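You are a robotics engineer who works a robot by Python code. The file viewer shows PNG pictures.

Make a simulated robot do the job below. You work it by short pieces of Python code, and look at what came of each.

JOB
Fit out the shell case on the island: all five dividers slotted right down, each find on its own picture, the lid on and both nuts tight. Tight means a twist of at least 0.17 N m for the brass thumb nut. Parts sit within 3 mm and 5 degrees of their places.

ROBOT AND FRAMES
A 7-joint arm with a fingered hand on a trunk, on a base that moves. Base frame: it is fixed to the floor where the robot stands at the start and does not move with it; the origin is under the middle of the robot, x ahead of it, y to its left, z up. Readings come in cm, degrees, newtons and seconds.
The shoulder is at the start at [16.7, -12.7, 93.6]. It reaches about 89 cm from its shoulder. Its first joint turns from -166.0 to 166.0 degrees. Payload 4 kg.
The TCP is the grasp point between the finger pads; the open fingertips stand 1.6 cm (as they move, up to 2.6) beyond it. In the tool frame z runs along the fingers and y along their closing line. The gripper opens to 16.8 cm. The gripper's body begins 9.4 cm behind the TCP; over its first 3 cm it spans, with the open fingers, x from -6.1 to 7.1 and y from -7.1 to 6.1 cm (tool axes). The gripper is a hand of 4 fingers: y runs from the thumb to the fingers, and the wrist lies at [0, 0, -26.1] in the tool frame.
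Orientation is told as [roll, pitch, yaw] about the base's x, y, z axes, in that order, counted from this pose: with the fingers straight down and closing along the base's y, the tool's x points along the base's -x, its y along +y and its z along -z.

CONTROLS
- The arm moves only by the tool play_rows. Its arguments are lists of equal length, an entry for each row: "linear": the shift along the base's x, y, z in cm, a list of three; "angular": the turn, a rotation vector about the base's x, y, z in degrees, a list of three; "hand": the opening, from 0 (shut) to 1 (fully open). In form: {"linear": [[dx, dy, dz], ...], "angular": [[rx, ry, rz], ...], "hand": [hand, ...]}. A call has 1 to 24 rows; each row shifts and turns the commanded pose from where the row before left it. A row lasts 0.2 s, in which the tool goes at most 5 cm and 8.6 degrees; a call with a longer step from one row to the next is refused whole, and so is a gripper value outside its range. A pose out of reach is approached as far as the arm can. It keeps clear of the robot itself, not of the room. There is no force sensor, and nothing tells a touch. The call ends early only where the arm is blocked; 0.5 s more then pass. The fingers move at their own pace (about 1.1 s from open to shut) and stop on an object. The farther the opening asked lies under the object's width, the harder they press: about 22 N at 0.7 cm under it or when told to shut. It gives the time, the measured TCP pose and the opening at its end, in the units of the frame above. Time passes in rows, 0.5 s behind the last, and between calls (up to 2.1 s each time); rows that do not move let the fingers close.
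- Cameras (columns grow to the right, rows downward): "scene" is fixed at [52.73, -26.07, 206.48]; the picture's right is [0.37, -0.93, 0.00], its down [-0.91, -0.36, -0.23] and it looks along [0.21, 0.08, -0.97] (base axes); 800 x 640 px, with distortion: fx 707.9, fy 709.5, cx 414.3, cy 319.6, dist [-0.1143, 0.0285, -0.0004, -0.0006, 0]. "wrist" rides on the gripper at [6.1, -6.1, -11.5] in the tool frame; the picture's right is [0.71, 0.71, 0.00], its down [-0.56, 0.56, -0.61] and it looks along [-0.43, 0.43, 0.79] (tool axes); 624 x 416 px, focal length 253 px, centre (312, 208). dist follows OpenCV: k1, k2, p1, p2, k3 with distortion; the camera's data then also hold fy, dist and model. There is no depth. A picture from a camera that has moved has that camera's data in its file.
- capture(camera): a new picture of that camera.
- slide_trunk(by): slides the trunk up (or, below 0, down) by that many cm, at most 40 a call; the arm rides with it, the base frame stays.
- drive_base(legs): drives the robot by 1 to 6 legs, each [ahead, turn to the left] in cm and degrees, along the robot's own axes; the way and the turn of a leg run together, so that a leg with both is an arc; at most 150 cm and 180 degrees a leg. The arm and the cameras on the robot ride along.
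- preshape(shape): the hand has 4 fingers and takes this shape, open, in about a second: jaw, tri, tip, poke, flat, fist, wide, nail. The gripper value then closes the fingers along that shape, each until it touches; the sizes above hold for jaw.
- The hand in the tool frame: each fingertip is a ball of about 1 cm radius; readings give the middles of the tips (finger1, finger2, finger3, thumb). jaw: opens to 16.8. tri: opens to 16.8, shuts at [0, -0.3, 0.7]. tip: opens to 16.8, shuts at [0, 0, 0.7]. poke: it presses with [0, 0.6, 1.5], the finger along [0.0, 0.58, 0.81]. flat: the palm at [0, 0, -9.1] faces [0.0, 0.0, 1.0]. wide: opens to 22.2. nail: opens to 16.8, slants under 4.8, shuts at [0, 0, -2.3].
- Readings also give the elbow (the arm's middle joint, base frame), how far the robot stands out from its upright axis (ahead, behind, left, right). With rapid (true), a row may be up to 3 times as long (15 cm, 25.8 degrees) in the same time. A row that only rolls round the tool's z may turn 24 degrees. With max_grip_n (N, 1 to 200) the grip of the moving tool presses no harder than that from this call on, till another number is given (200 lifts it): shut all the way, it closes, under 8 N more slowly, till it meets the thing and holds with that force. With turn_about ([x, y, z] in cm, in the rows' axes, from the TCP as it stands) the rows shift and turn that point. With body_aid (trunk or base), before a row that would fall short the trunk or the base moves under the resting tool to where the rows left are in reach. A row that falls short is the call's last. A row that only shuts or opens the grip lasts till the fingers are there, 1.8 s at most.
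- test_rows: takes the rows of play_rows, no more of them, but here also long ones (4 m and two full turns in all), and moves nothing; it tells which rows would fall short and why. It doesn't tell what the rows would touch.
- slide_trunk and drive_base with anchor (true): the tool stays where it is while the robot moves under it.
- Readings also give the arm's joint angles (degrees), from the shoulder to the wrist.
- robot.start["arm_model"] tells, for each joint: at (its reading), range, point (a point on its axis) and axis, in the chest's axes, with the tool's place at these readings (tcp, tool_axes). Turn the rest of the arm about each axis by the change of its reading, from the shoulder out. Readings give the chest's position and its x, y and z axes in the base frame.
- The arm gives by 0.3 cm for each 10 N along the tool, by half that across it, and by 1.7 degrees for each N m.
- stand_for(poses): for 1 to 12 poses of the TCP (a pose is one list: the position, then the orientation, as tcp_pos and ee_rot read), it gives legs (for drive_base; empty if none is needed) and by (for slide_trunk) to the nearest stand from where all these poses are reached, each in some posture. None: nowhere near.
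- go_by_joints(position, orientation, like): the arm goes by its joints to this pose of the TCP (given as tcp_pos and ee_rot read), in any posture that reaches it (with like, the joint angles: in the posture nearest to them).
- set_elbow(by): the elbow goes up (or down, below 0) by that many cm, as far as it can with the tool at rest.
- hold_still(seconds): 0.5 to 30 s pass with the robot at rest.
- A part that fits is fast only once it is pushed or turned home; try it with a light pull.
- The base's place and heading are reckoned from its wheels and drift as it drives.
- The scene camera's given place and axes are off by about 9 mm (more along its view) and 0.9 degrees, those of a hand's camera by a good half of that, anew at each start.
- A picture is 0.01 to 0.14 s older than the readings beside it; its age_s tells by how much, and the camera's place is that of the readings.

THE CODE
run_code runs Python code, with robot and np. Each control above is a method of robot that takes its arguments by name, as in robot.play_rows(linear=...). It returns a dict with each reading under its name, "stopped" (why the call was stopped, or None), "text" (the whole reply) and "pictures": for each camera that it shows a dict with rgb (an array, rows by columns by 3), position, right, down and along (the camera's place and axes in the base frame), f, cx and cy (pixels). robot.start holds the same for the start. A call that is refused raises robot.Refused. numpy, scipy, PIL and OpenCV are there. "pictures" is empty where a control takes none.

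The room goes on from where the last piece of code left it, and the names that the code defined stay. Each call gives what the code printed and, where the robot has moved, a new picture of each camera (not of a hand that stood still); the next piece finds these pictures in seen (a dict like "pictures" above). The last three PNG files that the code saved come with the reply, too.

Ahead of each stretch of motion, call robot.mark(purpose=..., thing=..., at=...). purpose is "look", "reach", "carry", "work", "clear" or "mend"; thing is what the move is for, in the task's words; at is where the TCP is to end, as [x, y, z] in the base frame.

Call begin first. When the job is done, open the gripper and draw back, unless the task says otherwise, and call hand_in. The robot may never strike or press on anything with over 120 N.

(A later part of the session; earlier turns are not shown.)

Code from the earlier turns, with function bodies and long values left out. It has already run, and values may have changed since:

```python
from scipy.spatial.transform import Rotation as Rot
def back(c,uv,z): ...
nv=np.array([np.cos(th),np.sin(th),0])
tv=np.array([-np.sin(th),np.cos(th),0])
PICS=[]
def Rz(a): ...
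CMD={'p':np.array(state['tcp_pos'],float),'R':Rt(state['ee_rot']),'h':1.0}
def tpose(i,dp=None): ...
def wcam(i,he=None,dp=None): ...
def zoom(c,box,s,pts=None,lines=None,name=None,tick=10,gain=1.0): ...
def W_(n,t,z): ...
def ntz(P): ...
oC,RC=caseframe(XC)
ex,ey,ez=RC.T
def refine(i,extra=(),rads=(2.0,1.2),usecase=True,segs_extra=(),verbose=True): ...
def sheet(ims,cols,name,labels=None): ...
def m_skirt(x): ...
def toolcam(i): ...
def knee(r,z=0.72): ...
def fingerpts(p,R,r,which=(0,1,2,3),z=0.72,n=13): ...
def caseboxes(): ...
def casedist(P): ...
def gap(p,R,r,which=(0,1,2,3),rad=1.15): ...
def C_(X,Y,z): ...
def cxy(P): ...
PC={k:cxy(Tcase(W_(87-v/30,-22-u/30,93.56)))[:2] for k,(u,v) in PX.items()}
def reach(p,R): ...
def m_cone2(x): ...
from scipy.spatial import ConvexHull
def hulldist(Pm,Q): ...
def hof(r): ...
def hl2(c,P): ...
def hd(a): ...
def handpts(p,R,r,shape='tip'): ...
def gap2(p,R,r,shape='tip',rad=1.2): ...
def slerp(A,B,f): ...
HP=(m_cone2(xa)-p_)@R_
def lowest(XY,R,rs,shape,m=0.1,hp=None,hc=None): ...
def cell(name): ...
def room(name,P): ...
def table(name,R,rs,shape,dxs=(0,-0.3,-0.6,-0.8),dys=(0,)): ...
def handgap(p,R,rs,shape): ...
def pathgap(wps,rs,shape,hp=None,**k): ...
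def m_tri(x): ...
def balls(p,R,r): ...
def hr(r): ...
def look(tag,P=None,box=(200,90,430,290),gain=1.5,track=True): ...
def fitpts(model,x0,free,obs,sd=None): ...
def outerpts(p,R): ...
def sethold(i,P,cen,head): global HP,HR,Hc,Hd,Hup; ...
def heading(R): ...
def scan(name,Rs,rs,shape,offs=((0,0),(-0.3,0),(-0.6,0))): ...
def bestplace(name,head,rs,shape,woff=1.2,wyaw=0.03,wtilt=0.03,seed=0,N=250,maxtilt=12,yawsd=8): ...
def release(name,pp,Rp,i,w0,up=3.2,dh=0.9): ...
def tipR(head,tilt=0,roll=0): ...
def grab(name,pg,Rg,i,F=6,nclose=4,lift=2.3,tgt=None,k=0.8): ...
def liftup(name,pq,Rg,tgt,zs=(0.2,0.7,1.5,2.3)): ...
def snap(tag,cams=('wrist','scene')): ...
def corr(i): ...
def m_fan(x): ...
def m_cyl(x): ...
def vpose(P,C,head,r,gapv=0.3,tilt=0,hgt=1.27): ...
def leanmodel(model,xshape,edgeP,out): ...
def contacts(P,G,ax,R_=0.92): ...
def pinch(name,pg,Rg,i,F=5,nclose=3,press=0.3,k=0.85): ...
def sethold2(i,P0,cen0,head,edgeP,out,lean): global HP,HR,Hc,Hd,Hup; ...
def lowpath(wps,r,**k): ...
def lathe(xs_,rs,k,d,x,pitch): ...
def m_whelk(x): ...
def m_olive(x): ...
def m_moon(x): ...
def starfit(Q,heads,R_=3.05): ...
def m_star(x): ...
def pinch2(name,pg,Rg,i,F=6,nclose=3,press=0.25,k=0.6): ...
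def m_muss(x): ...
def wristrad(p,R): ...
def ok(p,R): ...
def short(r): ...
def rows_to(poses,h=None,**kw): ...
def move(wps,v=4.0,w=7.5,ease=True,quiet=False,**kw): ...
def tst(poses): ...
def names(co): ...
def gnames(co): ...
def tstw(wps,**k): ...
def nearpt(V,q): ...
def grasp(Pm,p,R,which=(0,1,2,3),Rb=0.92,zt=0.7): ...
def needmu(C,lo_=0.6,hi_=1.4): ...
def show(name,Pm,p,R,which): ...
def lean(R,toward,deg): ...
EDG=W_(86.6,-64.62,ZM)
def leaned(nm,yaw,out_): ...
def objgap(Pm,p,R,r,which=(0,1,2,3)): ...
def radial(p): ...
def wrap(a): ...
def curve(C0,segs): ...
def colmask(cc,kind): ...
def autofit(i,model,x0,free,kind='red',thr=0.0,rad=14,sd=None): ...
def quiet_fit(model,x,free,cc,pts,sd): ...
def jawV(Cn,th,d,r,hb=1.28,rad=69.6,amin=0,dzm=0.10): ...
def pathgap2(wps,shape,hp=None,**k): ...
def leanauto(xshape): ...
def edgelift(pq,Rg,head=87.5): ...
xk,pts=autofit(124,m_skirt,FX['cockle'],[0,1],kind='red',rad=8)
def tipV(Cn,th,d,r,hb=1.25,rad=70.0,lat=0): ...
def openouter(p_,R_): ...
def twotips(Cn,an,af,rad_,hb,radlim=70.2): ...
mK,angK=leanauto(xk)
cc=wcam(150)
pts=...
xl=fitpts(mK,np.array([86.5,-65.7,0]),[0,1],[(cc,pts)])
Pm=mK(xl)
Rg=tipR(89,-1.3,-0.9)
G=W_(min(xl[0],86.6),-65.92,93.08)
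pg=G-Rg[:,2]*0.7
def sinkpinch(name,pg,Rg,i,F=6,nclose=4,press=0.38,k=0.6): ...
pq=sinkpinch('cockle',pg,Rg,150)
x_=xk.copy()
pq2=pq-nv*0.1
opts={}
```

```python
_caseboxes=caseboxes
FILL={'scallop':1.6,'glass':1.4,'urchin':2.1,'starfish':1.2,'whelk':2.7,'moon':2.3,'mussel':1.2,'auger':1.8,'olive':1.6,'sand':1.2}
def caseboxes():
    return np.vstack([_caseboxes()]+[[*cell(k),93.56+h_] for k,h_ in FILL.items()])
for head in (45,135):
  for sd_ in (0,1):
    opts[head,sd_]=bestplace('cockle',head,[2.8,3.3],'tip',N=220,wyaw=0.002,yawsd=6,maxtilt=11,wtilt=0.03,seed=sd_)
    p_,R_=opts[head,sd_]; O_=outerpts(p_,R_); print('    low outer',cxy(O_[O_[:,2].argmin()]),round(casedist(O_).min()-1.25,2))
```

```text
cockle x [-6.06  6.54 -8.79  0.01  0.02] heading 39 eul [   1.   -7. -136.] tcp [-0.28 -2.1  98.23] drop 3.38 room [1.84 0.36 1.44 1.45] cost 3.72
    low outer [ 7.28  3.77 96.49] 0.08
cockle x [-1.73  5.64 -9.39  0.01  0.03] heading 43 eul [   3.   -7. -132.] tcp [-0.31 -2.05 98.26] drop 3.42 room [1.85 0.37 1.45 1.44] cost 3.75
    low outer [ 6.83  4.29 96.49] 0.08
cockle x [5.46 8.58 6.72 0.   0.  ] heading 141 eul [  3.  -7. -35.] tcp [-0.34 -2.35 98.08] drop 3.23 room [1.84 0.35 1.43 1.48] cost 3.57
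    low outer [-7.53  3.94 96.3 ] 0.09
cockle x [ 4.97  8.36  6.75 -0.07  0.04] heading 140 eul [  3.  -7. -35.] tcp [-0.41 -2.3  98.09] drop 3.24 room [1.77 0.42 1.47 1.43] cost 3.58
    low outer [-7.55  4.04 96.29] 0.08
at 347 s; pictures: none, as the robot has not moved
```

```python
pp,Rp=opts[135,1]
pa=CMD['p'].copy(); Rm=lean(tipR(88),150,8)
wps=[(pa+[0,0,1.7],lean(tipR(87),150,4.4),None,1.2),(W_(86.8,-64.5,100.2),Rm,None,2.2),(W_(82,-56,102.2),slerp(Rm,Rp,0.4),None,3.6),(pp+[0,0,3.4]+nv*1.0-tv*1.5,Rp,None,4.0),(pp+[0,0,1.4],Rp,None,1.6)]
g=pathgap(wps,[2.8],'tip',HP); print(g,tstw(wps)); assert min(g)>0.5
robot.mark(purpose='carry',thing='cockle',at=pp.round(1).tolist())
move(wps)
i=look('cockle over','held',box=(220,90,420,270),gain=1.2)
```

```text
[0.6, 0.8, 1.2, 1.6, 1.8, 2.8, 2.9, 2.7, 3.1, 2.2, 1.9, 1.2, 1.2] (13, 'every row is in reach')
t 349.6 tcp [76.52, -34.84, 99.32] [3.1, -7.1, -35.0] err [-0.09  0.01 -0.17] [ 0.  -0.   0.1] grip 3.69 q [5.1, 17.2, -1.9, 122.8, -1.4, 51.3, -71.0] chest z 110.51
pose corr [ 0.008  0.018 -0.011  0.025 -0.075 -0.035] edges 249 matches 77 [0.31, 0.12]
154 tcp [ 72.43 -42.58  99.34] cmd [ 72.54 -42.66  99.49] [[9.75, -0.02, 0.53], [0.0, 2.64, 0.75], [-9.82, -0.02, 0.57], [0.05, -2.75, 0.58]] 3.69
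at 350 s; pictures: scene, wrist, a.png
```

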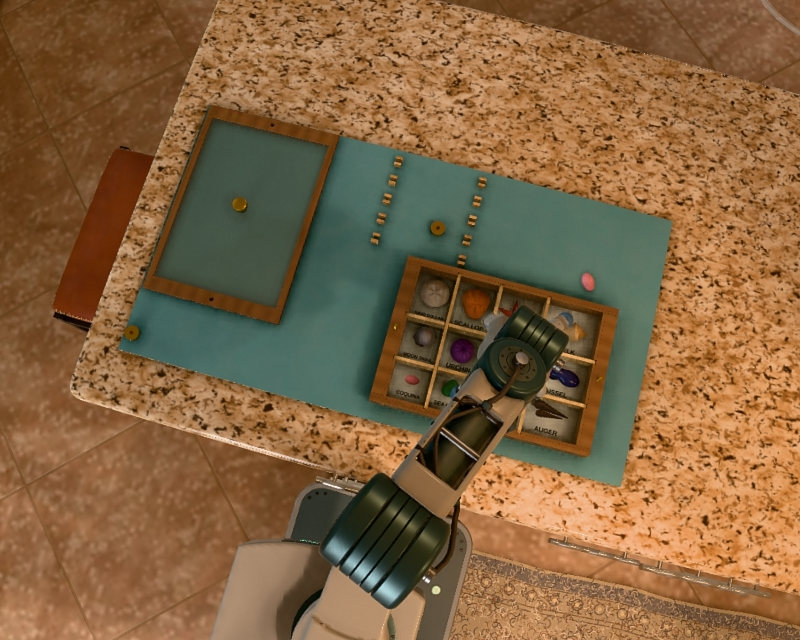

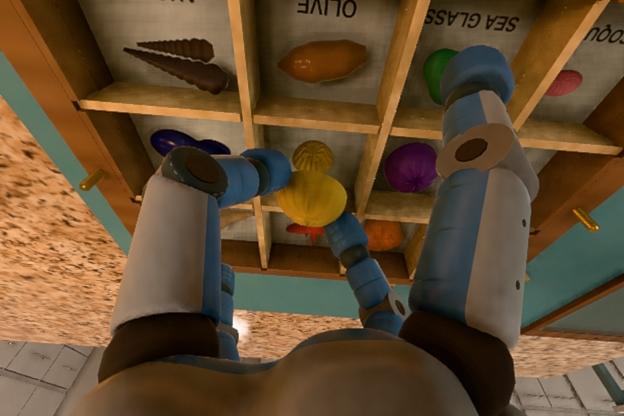

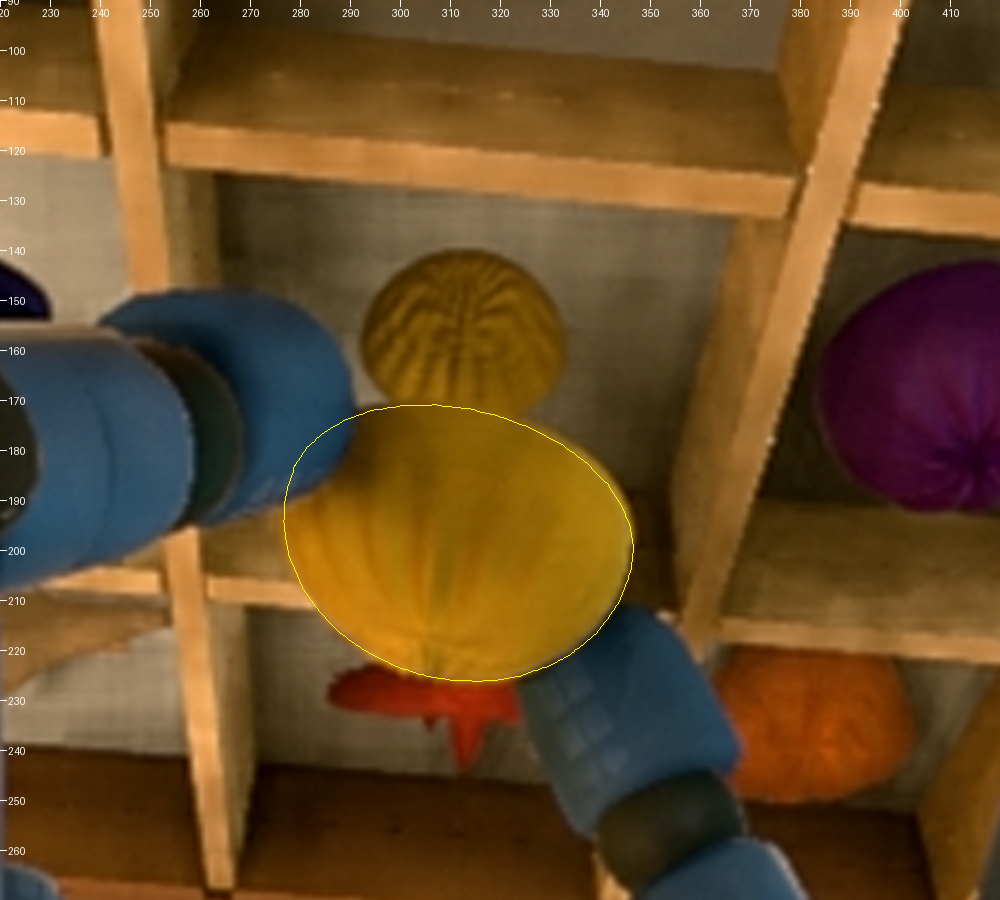

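```python
release('cockle',pp,Rp,154,3.7,dh=1.05)
i=look('cockle down',None,box=(220,70,420,250),gain=1.3)
cc=wcam(154); zoom(cc,(90,0,260,120),6,name='b.png',gain=2.2,pts=[C_(*PC['auger'],93.57)])
print(cxy(cc['position']))
```

```text
t 350.6 tcp [76.51, -34.83, 98.09] [3.2, -7.1, -35.1] err [-0.2   0.08 -0.11] [ 0.1 -0.1  0.1] grip 3.69 q [5.2, 17.2, -0.5, 124.0, -1.4, 48.8, -71.0] chest z 110.51
t 352.1 tcp [76.58, -34.96, 101.48] [3.2, -7.1, -35.1] err [-0.13 -0.05  0.08] [ 0.1 -0.1  0.1] grip 4.66 q [5.5, 16.9, -3.2, 120.0, -1.6, 55.5, -70.7] chest z 110.51
pose corr [-0.007 -0.005 -0.116  0.047  0.037 -0.012] edges 231 matches 95 [0.34, 0.12]
155 tcp [ 72.57 -42.75 101.33] cmd [ 72.64 -42.73 101.4 ] [[12.16, 0.0, -1.09], [0.0, 3.38, 0.68], [-12.33, 0.07, -1.26], [0.04, -3.32, 0.73]] 4.66
[-11.28  -2.34 109.81]
at 352 s; pictures: scene, wrist, a.png, b.png
```

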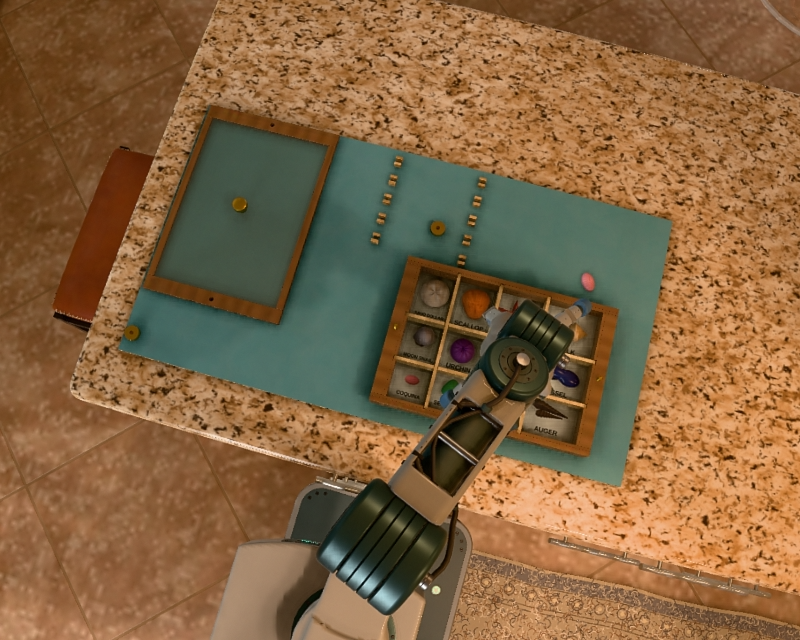

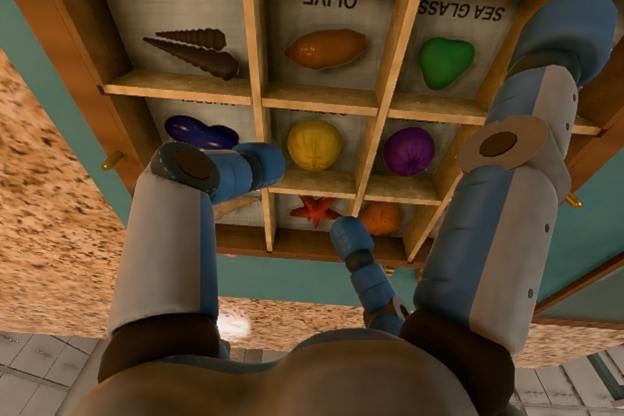

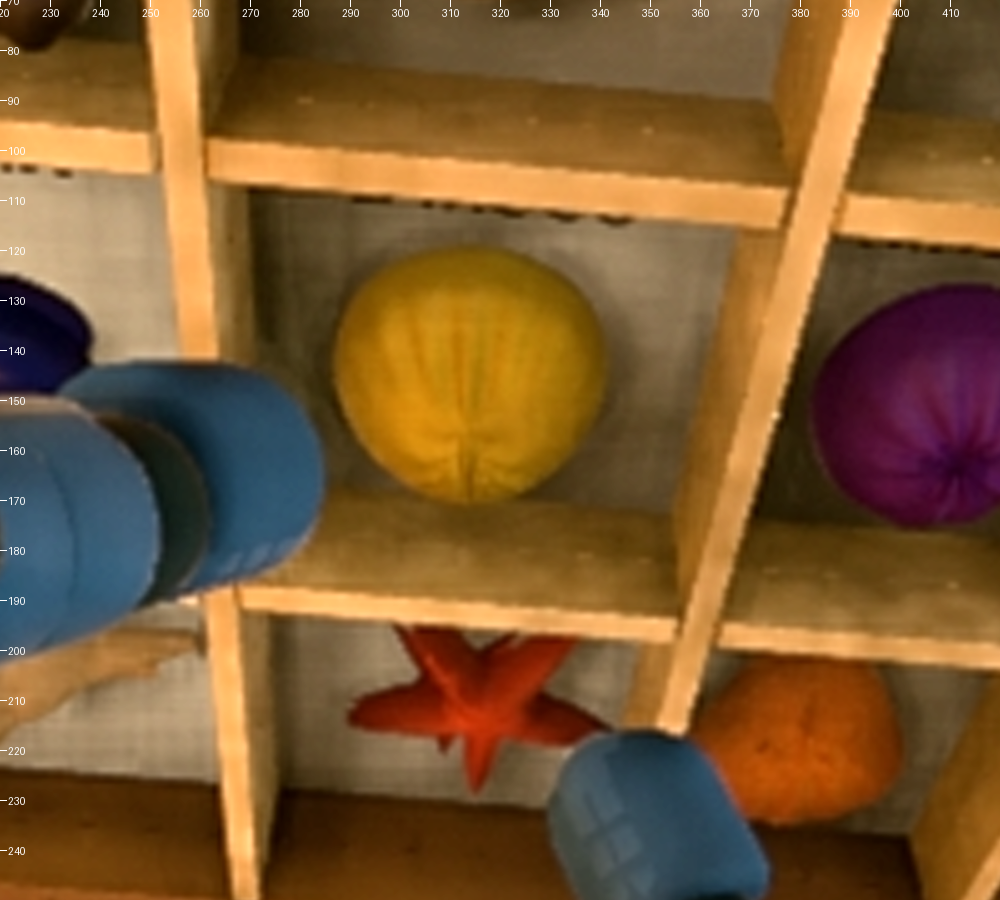

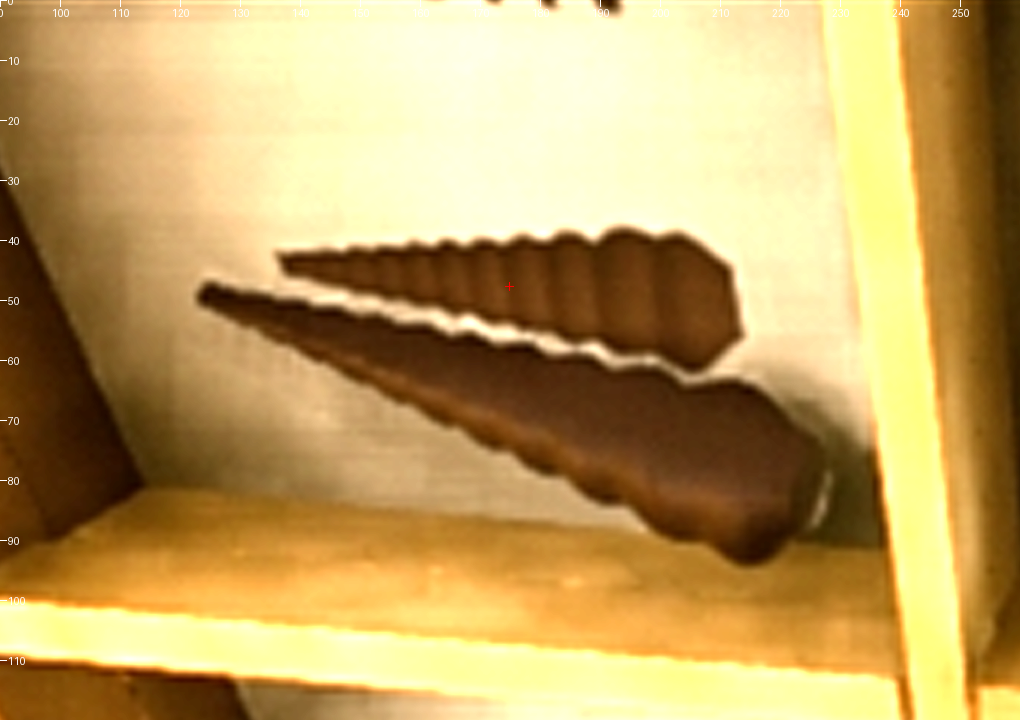

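```python
def m_aug(x): # apex X,Y, heading, length to widest, widest radius, total length, end radius
    th=np.linspace(0,2*np.pi,24,endpoint=False); a=np.arctan2(x[4]-0.08,x[3])
    L=np.array([[s,r*np.cos(t),r*np.sin(t)] for s,r in ((0,0.08),(x[3],x[4]),(x[3]+0.3,x[4]*0.93),(x[5],x[6])) for t in th])
    L=L@Rot.from_euler('y',-a).as_matrix().T; L[:,2]-=L[:,2].min(); L=L@Rz(x[2]).T
    return np.array([C_(x[0]+q[0],x[1]+q[1],93.57+q[2]) for q in L])
ims=[]
for k,box in ((117,(205,30,315,130)),(118,(215,20,315,115))):
    ims.append(zoom(wcam(k),box,7,gain=2.0))
sheet(ims,2,'a.png')
pts154=[(122.7,49),(125,46.8),(150,51),(175,57),(197,60.7),(211,63),(218,66),(226,75),(228.5,81),(224,88),(216,94),(211,92.5),(200,88.5),(182,80),(160,68.5),(140,58)]
xa=fitpts(m_aug,np.array([-6.6,-13.9,79,5.6,0.8,6.4,0.4]),[0,1,2,3,4,5],[(wcam(154),pts154)]); print(xa.round(2))
Pa=m_aug(xa); ims=[]
for k,box in ((117,(205,30,315,130)),(154,(115,20,240,110))):
    cc=wcam(k); ims.append(zoom(cc,box,6,gain=2.0,lines=[(hl2(cc,Pa),'yellow')]))
sheet(ims,2,'b.png')
print([cxy(back(wcam(154),uv,93.57)) for uv in [(136.5,43.5),(213,51),(195,38),(205,61.5)]], cxy(Pa).shape if False else ((Pa-oC)@RC)[:,0].max())
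```

```text
[ -6.68 -13.51  79.12] [-0.1  0.1  0.6 -0.7 -0.2  0.1 -0.2  0.3  1.2 -1.4  0.3 -0.6  0.2  0.7  0.3 -0.1 -0.   0.   0.  -0.   0.  -0. ]
[ -6.68 -13.51  79.12   5.22   0.8    5.96   0.4 ]
[array([ -6.95, -12.7 ,  93.57]), array([-6.93, -8.39, 93.57]), array([-7.49, -9.27, 93.57]), array([-6.34, -8.98, 93.57])] -4.911553616203167
at 352 s; pictures: a.png, b.png
```

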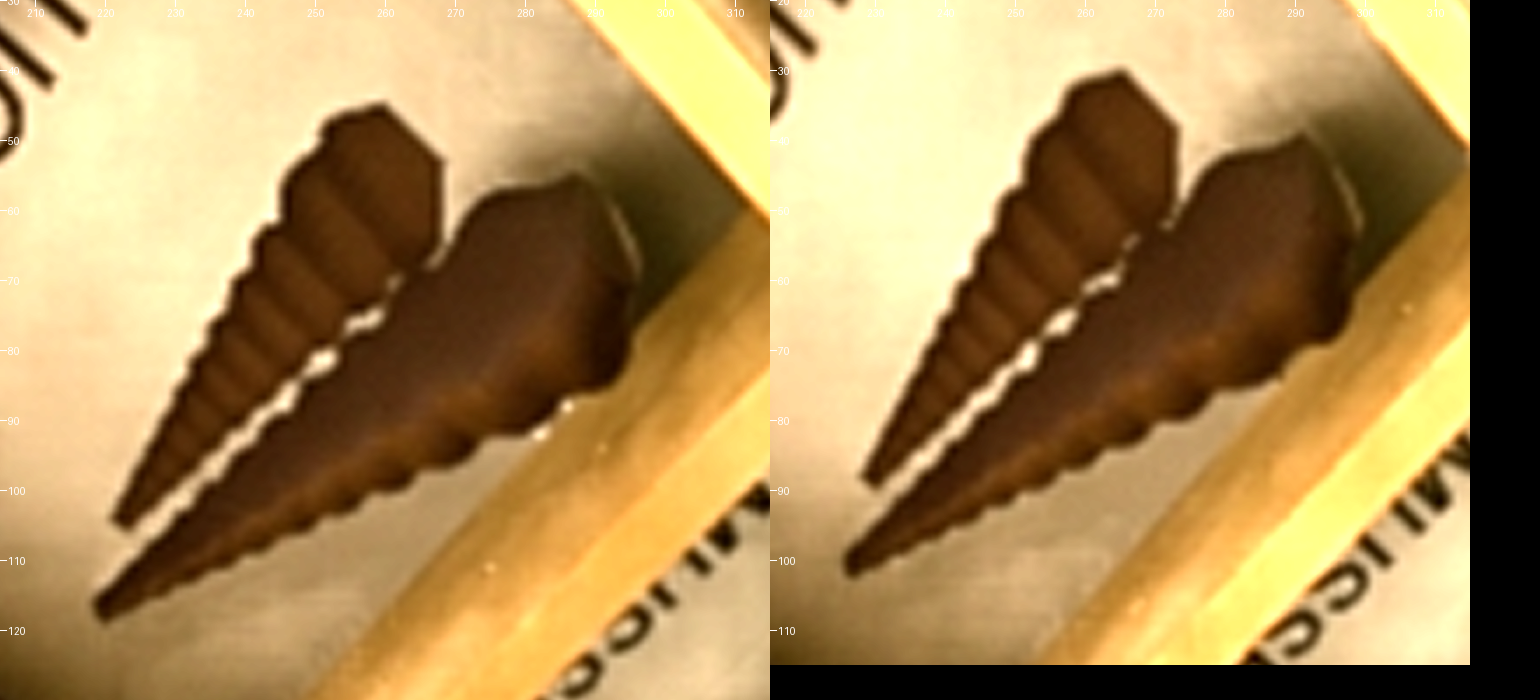

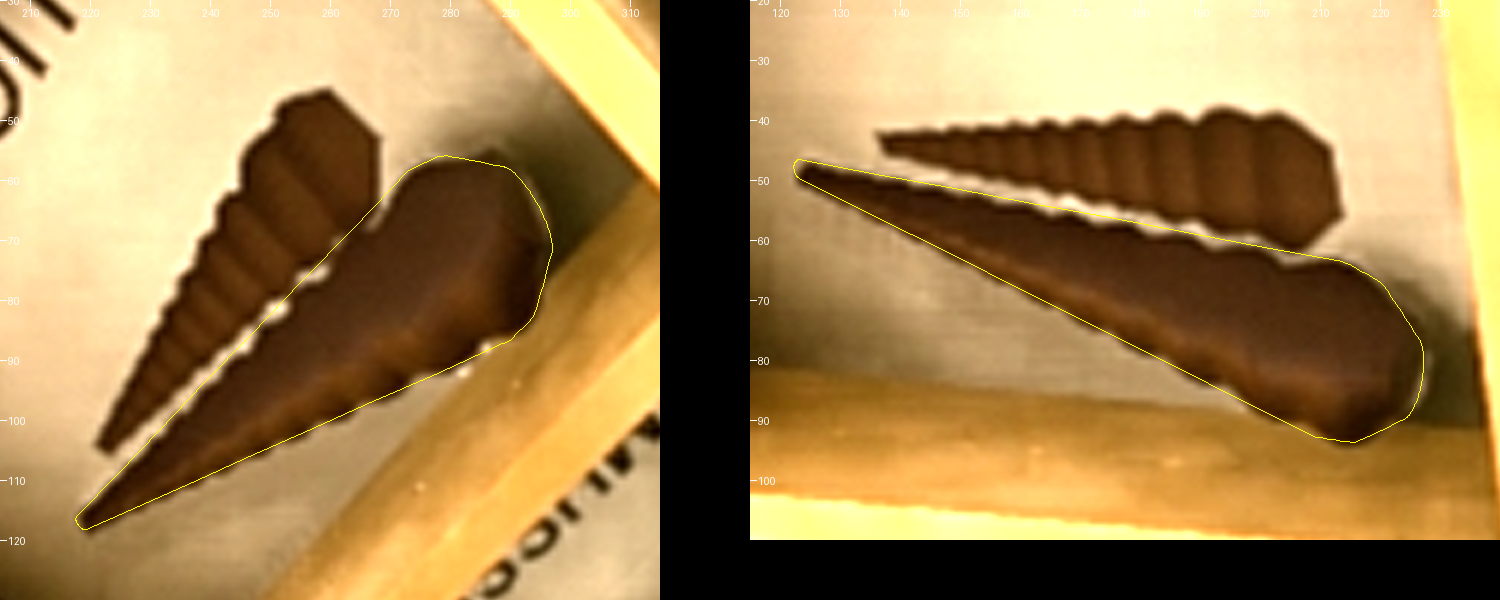

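```python
def m_aug(x): # apex X,Y, heading, length to widest, widest radius, total length, end radius, up, down
    th=np.linspace(0,2*np.pi,24,endpoint=False)
    L=np.array([[s,r*np.cos(t),r*np.sin(t)*(x[7] if np.sin(t)>0 else abs(x[8]))] for s,r in ((0,0.08),(x[3],x[4]),(x[3]+0.3,x[4]*0.93),(x[5],x[6])) for t in th])
    a=np.arctan2((x[4]-0.08)*abs(x[8]),x[3]); L=L@Rot.from_euler('y',-a).as_matrix().T; L[:,2]-=L[:,2].min(); L=L@Rz(x[2]).T
    return C_(x[0],x[1],93.57)+L@RC.T
pts117=[(218.3,116),(220,118.5),(272.5,59.5),(276,57),(287.5,54.5),(293,61),(296.5,68.5),(295,81),(292,85),(281,92),(270,96.5),(250,105)]
pts118=[(225.5,100),(227,102.3),(278,53.5),(281,51.7),(291.5,48.5),(297,55),(299.7,62),(298,74),(295,78.7),(287,83),(275,87.5),(250,95)]
for k,q0 in enumerate(([1.0,1.0],[1.2,0.1])):
    xa=fitpts(m_aug,np.array([-6.68,-13.5,79,5.2,0.8,6.0,0.45]+q0),list(range(9)),[(wcam(154),pts154),(wcam(117),pts117),(wcam(118),pts118)]); print(xa.round(2),'top %.2f'%(m_aug(xa)[:,2].max()-93.57))
Pa=m_aug(xa); print([cxy(wcam(k)['position']) for k in (117,118,154)])
ims=[]
for k,box in ((117,(205,30,315,130)),(154,(115,20,240,110))):
    cc=wcam(k); ims.append(zoom(cc,box,6,gain=2.0,lines=[(hl2(cc,Pa),'yellow')]))
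sheet(ims,2,'b.png')
print([ (k,PICS[k].get('tag')) for k in range(60,85)])
```

```text
[ -6.62 -13.63  74.97] [-0.2  0.8  1.3  0.1  0.5  1.3  1.9 -0.2  2.8 -1.  -0.9 -1.4 -0.8 -0.2 -0.5 -0.8  0.5 -0.5  3.5  4.3  1.9  2.4  1.7 -4.3 -3.2 -2.8 -2.7 -2.1  0.2 -0.4 -5.
 -4.8 -3.  -1.3 -2.3  2.2  3.7  4.3  3.9  1.4  0.  -0.  -0.1 -0.   0.  -0.   0.  -0.  -0. ]
[ -6.62 -13.63  74.97   4.81   0.91   5.83   0.75   0.18   0.  ] top 0.16
[ -6.6  -13.54  75.64] [ 0.9  1.1  1.4 -0.1  0.2  0.4  1.2 -0.   2.9 -1.  -0.6 -1.5 -0.9 -0.3 -0.5 -0.7  0.8  0.1  2.4  3.5  1.6  2.5  1.7 -3.2 -2.5 -2.3 -2.2 -1.7  0.5 -0.  -5.4
 -5.8 -2.9 -1.3 -2.3  2.9  4.   4.9  4.5  1.8  0.  -0.  -0.1 -0.   0.  -0.   0.  -0.  -0. ]
[ -6.6  -13.54  75.64   4.83   0.89   5.73   0.71   0.89  -0.  ] top 0.80
[array([ -9.17,  -3.96, 108.99]), array([ -9.16,  -4.28, 110.72]), array([-11.28,  -2.34, 109.81])]
[(60, 'atAuger'), (61, 'gripAuger'), (62, 'gripAuger2'), (63, 'gripAuger3'), (64, 'gripAuger4'), (65, 'liftAuger'), (66, 'nailOpen'), (67, 'nail28'), (68, 'preAuger2'), (69, 'gripAuger5'), (70, 'liftAuger2'), (71, 'hoverAuger'), (72, 'relAuger'), (73, 'preGlass'), (74, 'gripGlass'), (75, 'liftGlass'), (76, 'holdGlass'), (77, 'dragGlass'), (78, 'gripGlass2'), (79, 'liftGlass2'), (80, 'hoverGlass'), (81, 'relGlass'), (82, 'preUrchin'), (83, 'grip urchin'), (84, 'liftUrchin')]
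at 352 s; pictures: b.png
```

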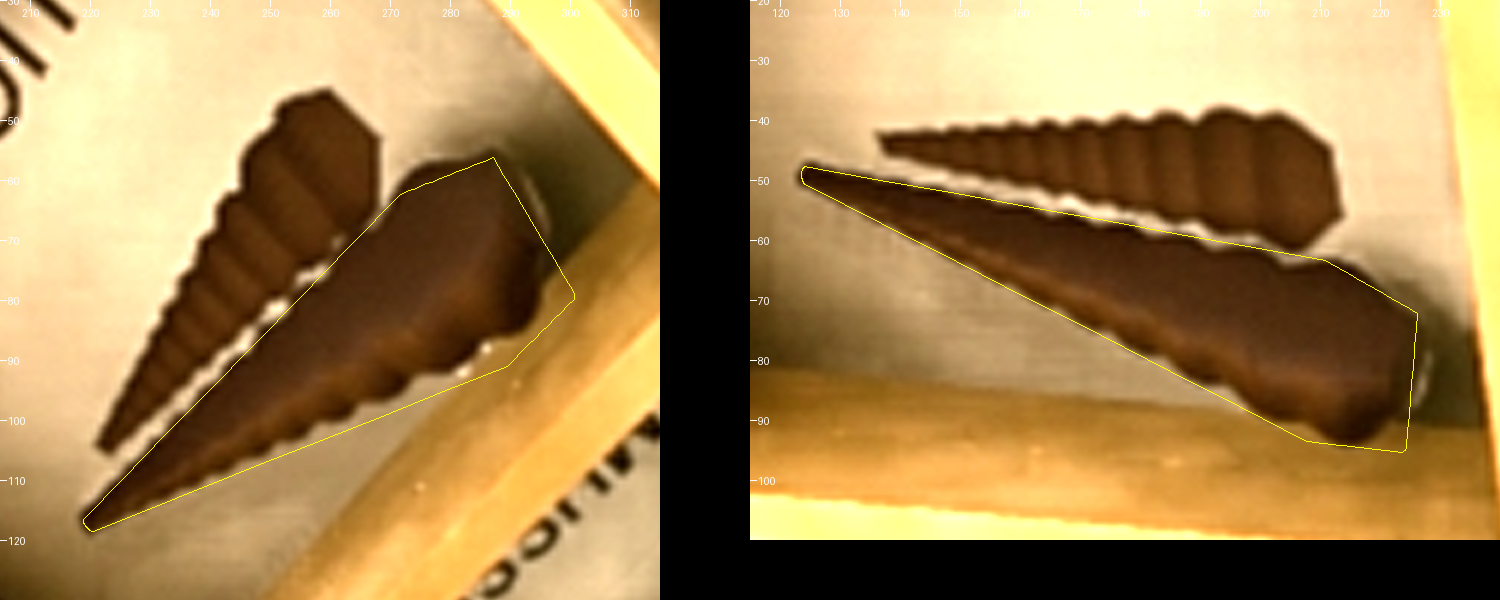

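```python
ims=[zoom(wcam(k),(240,130,380,260),3.6,gain=2.2) for k in (60,65,68,70,71,72)]
sheet(ims,3,'a.png',labels=[60,65,68,70,71,72])
```

```text
at 352 s; pictures: a.png
```

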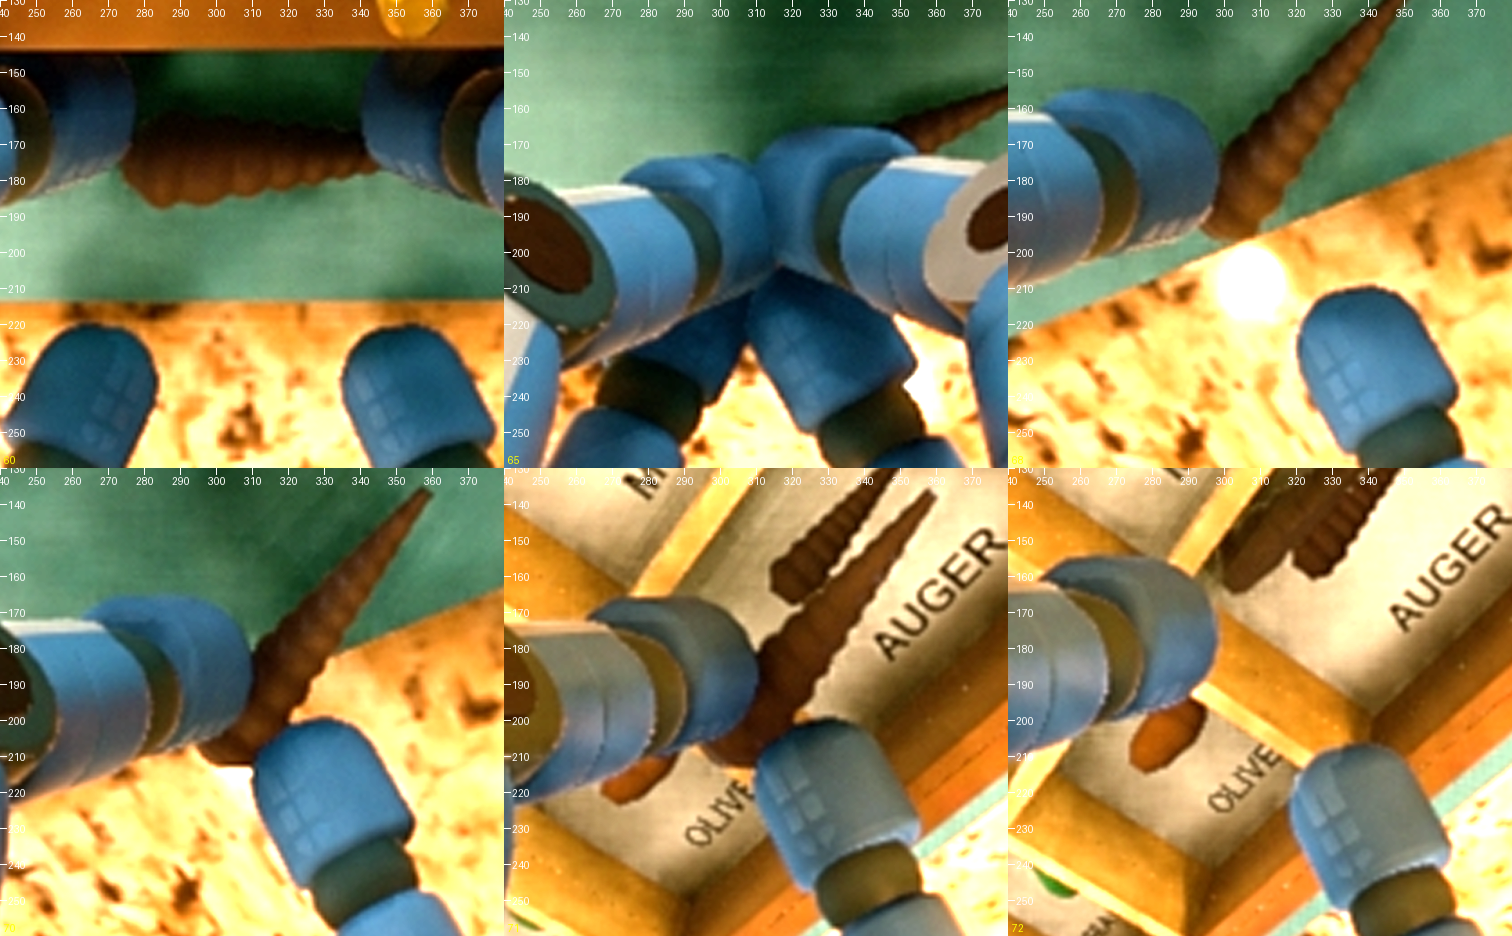

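```python
xa=np.array([-6.68,-13.51,79.12,5.22,0.8,5.96,0.4,1,1]); Pa=m_aug(xa)
FILL['cockle']=1.7; FILL.pop('auger')
Rn=lean(lean(tipR(172),90,8),180,5); rn=1.15
def npose(X,Y,zb): return C_(X,Y,zb)-Rn@np.array([0,rn,0.68])
V=Pa[ConvexHull(Pa).vertices]
for zb in (95.9,95.7,95.6,95.5):
    q=C_(-5.9,-10.7,zb); cp=nearpt(V,q); print(zb,round(np.linalg.norm(q-cp),2),cxy(cp))
for X,zb in ((-5.9,96.6),(-5.9,95.6),(-7.05,95.25)):
    pn=npose(X,-10.7,zb); print(cxy(pn),[round(casedist(fingerpts(pn,Rn,rn,(k,),n=25)).min(),2) for k in (1,3)],round(casedist(openouter(pn,Rn)).min(),2),[cxy(pn+Rn@np.array(v)) for v in ([0,-rn,0.68],[12.35,0,-1.2],[-12.35,0,-1.2])])
pn=npose(-6.0,-10.7,96.9)
wps=[(CMD['p']-ex*2.5-ey*4+[0,0,0.2],slerp(CMD['R'],Rn,0.55),hr(rn)),(pn+[0,0,1.6],Rn,hr(rn),3.0),(pn,Rn,hr(rn),1.5)]
print(pathgap2(wps,'tip'),tstw(wps))
```

```text
95.9 1.32 [ -6.   -10.32  94.64]
95.7 1.13 [ -5.99 -10.37  94.62]
95.6 1.03 [ -5.98 -10.4   94.61]
95.5 0.94 [ -5.97 -10.43  94.6 ]
[ -6.14 -11.73  97.41] [np.float64(1.15), np.float64(1.56)] 3.64 [array([ -6.26, -12.95,  96.89]), array([-18.39,  -9.81,  97.29]), array([  5.91, -13.32,  99.9 ])]
[ -6.14 -11.73  96.41] [np.float64(1.13), np.float64(1.49)] 2.64 [array([ -6.26, -12.95,  95.89]), array([-18.39,  -9.81,  96.29]), array([  5.91, -13.32,  98.9 ])]
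[ -7.29 -11.73  96.06] [np.float64(1.65), np.float64(1.33)] 2.29 [array([ -7.41, -12.95,  95.54]), array([-19.54,  -9.81,  95.94]), array([  4.76, -13.32,  98.55])]
[2.0, 1.8, 1.8, 1.4, 1.4, 0.6, 0.2] (7, 'every row is in reach')
at 352 s; pictures: scene, wrist
```

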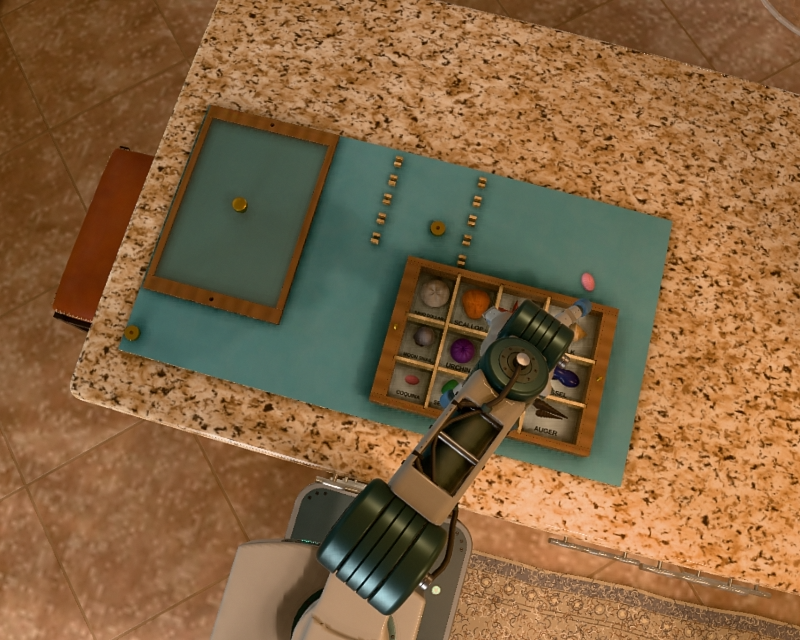

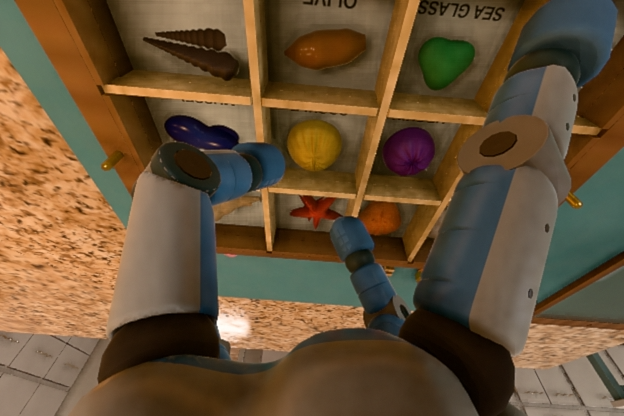

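```python
Rn=lean(lean(tipR(172),90,12),180,5); YN=-10.95
for X,zb in ((-5.9,95.6),(-7.05,95.25)):
    pn=npose(X,YN,zb); print([round(casedist(fingerpts(pn,Rn,rn,(k,),n=25)).min(),2) for k in (1,3)],round(casedist(openouter(pn,Rn)).min(),2))
pn=npose(-6.2,YN,96.9)
wps=[(CMD['p']-ex*2.5-ey*4+[0,0,0.2],slerp(CMD['R'],Rn,0.55),hr(rn)),(pn+[0,0,1.6]-ex*0.2,Rn,hr(rn),3.0),(pn,Rn,hr(rn),1.5)]
g=pathgap2(wps,'tip'); print(g,tstw(wps)); assert min(g)>0.3
robot.mark(purpose='mend',thing='auger',at=npose(-7.05,YN,95.3).round(1).tolist())
move(wps,max_grip_n=15)
i=look('auger pre',Pa,box=(230,110,400,260),gain=2.0)
p_,R_=tpose(i); print([cxy(p_+R_@np.array(v)) for v in PICS[i]['state']['fingertips']])
```

```text
[np.float64(1.12), np.float64(1.45)] 2.82
[np.float64(1.65), np.float64(1.32)] 2.47
[2.0, 1.8, 1.7, 1.4, 1.5, 0.8, 0.4] (7, 'every row is in reach')
t 354.0 tcp [71.6, -45.1, 97.87] [-11.0, -6.3, -2.0] err [-0.06 -0.03  0.09] [ 0.2  0.3 -0.1] grip 0.61 q [14.7, 13.1, -5.0, 130.7, 11.3, 43.9, -118.5] chest z 110.51
pose corr [-0.055 -0.022 -0.035  0.004 -0.042  0.09 ] edges 201 matches 75 [0.38, 0.14]
156 tcp [ 66.44 -52.33  97.8 ] cmd [ 66.55 -52.31  97.78] [[12.16, 0.0, -1.09], [-0.05, 0.82, 0.44], [-12.21, -0.03, -1.05], [0.0, -0.98, 0.58]] 0.61
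[array([-18.6 , -10.  ,  97.51]), array([ -6.34, -11.24,  97.22]), array([  5.37, -13.48, 100.18]), array([ -6.66, -13.01,  97.42])]
at 354 s; pictures: scene, wrist, a.png
```

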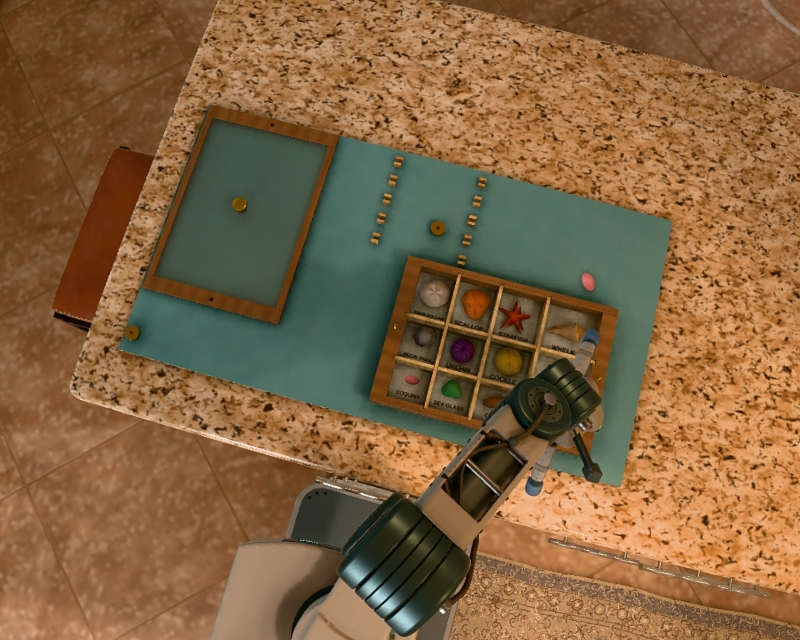

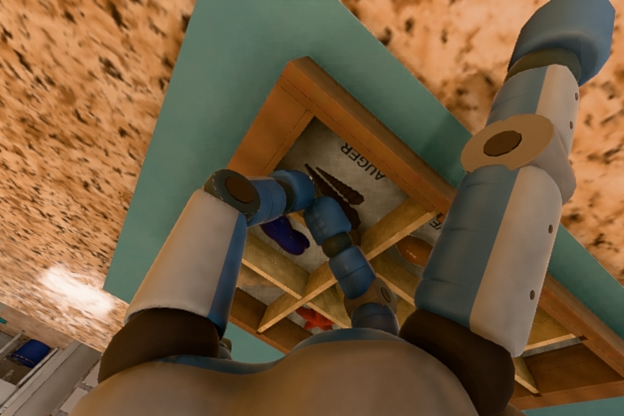

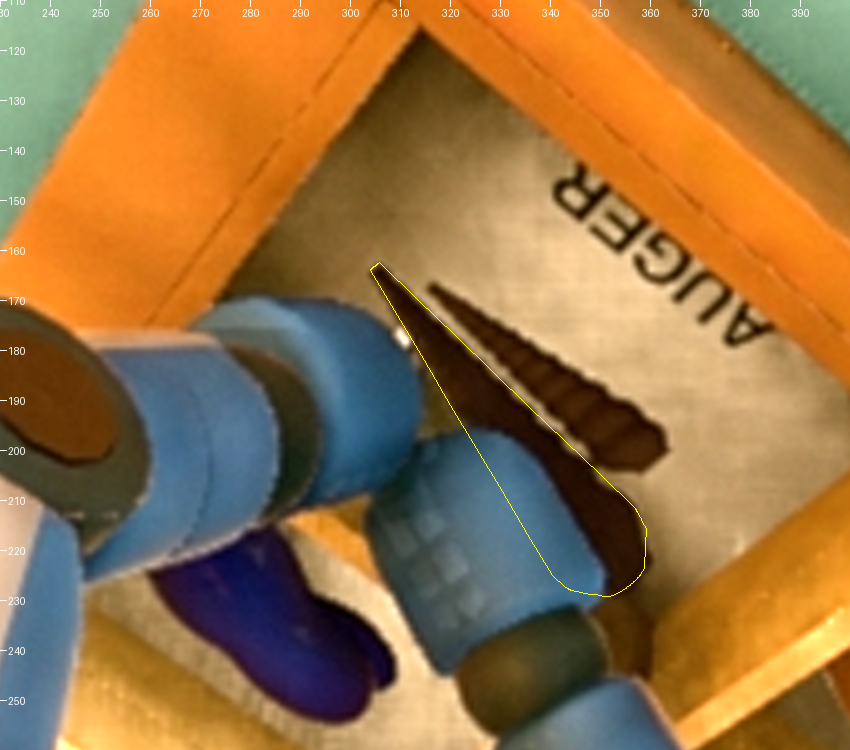

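```python
def tipnow(j,k=1):
    p_,R_=tpose(j); return p_+R_@np.array(PICS[j]['state']['fingertips'][k])
d=C_(-5.98,YN,96.3)-tipnow(156); pa=CMD['p'].copy()
rows_to([(pa+d*0.6,Rn),(pa+d,Rn)])
snap('auger low'); j=len(PICS)-1; refine(j,verbose=False); print(cxy(tipnow(j)),cxy(tipnow(j,3)),PICS[j]['state']['fingertips'])
cc=wcam(j); zoom(cc,(230,110,400,260),5,lines=[(hl2(cc,Pa),'yellow')],name='a.png',gain=2)
```

```text
t 354.9 tcp [71.78, -44.72, 96.81] [-10.9, -6.3, -1.9] err [-0.2   0.01 -0.06] [0.3 0.3 0. ] grip 0.52 q [14.2, 12.9, -3.6, 131.5, 11.1, 41.9, -117.4] chest z 110.51
[ -6.02 -10.7   96.14] [ -6.46 -12.86  96.46] [[12.43, 0.02, -1.21], [-0.02, 1.06, 0.52], [-12.48, -0.02, -1.27], [0.07, -1.17, 0.62]]
at 355 s; pictures: scene, wrist, a.png
```

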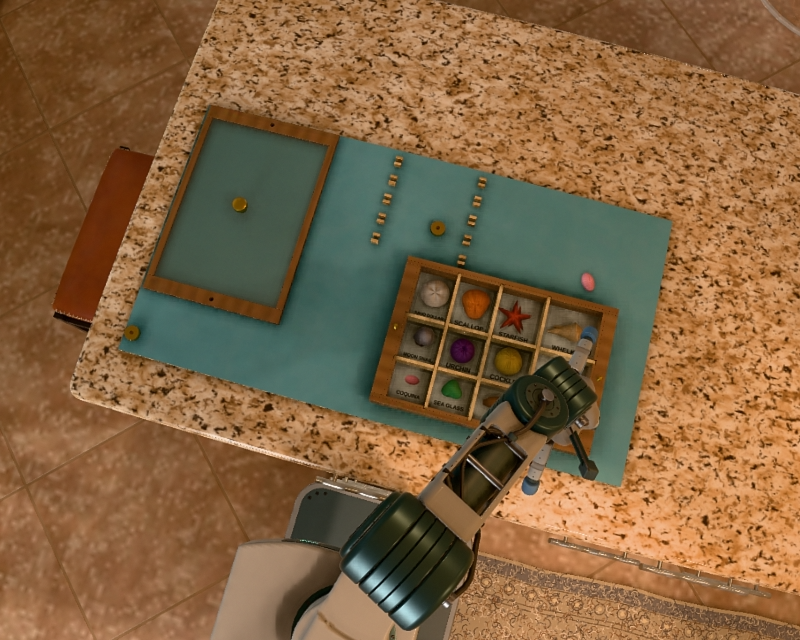

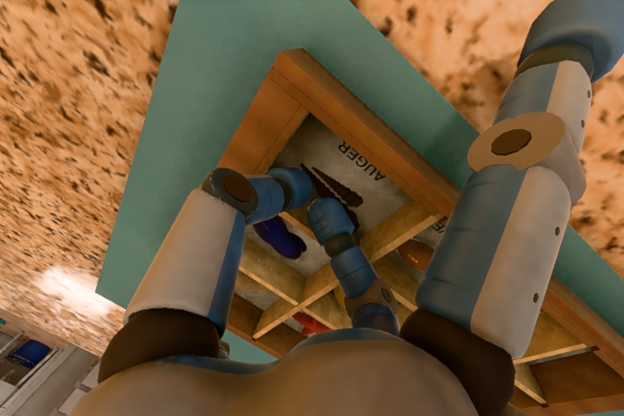

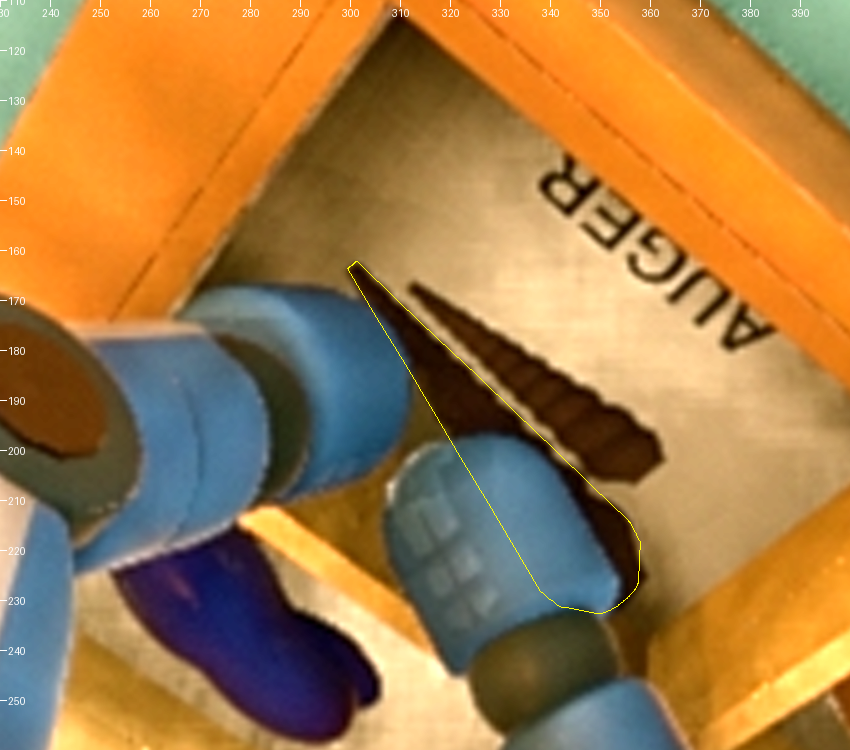

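```python
q0=tipnow(157); pa=CMD['p'].copy()
def tp(X,Y,z): return (pa+C_(X,Y,z)-q0,Rn)
rows_to([tp(-5.88,-10.92,95.9),tp(-5.86,-10.95,95.6),tp(-5.9,-10.95,95.52),tp(-6.2,-10.95,95.46),tp(-6.55,-10.95,95.38),tp(-6.9,-10.95,95.3),tp(-7.1,-10.95,95.28),tp(-7.15,-10.95,95.7),tp(-7.1,-10.95,96.9)])
i=look('auger stroked',Pa,box=(230,110,400,260),gain=2.0)
```

```text
t 357.1 tcp [70.69, -45.18, 97.68] [-10.9, -6.3, -1.9] err [-0.24 -0.07  0.06] [0.3 0.3 0. ] grip 0.47 q [15.2, 13.2, -6.5, 132.8, 11.0, 43.2, -118.7] chest z 110.5
pose corr [ 0.023  0.047 -0.036 -0.022 -0.079  0.012] edges 179 matches 77 [0.26, 0.13]
158 tcp [ 65.56 -52.28  97.58] cmd [ 65.83 -52.27  97.62] [[12.43, 0.02, -1.21], [0.05, 1.85, 0.96], [-12.48, -0.02, -1.27], [0.07, -1.17, 0.62]] 0.47
at 357 s; pictures: scene, wrist, a.png
```

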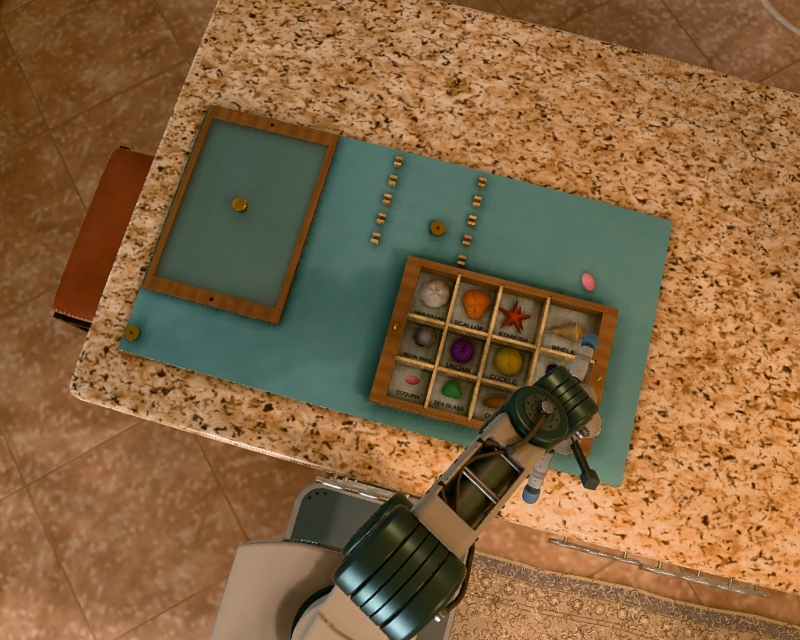

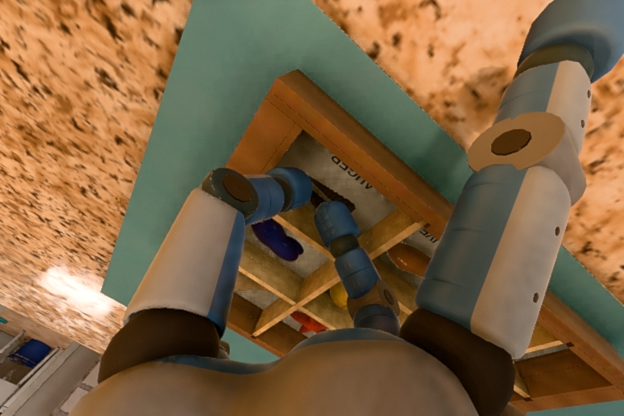

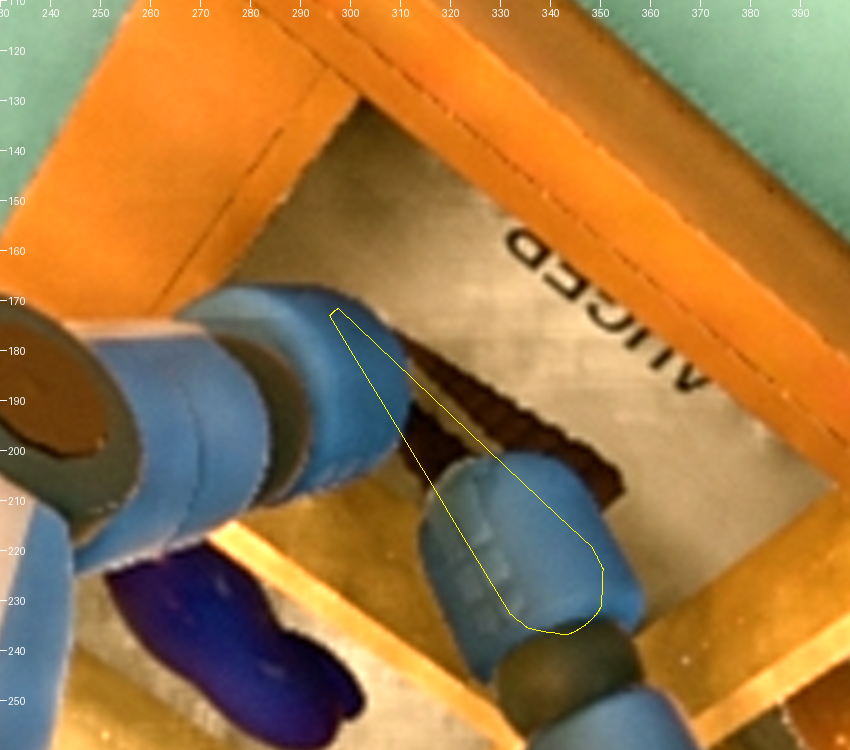

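```python
robot.mark(purpose='clear',thing='auger',at=C_(-5.5,-11,100.3).round(1).tolist())
wps=[(CMD['p']+[0,0,1.5],Rn,hr(1.9),1.6),(C_(-5.8,-11.2,100.6),lean(tipR(160),135,6),hr(2.9))]
print(pathgap2(wps,'tip'))
move(wps)
i=look('auger check',Pa,box=(240,100,390,230),gain=2.2)
```

```text
[0.6, 1.0, 1.5, 2.0]
t 358.3 tcp [72.0, -44.32, 100.44] [-2.8, -5.2, -13.7] err [-0.22 -0.04 -0.16] [-0.2  0.3  0.2] grip 3.9 q [16.6, 16.0, -4.2, 122.7, 2.7, 55.9, -105.7] chest z 110.51
pose corr [-0.035 -0.011  0.029  0.091  0.029 -0.034] edges 255 matches 103 [0.3, 0.11]
159 tcp [ 66.91 -51.64 100.49] cmd [ 67.19 -51.58 100.6 ] [[12.43, 0.02, -1.21], [0.01, 2.92, 0.68], [-12.48, -0.02, -1.27], [0.08, -2.96, 0.58]] 3.9
at 358 s; pictures: scene, wrist, a.png
```

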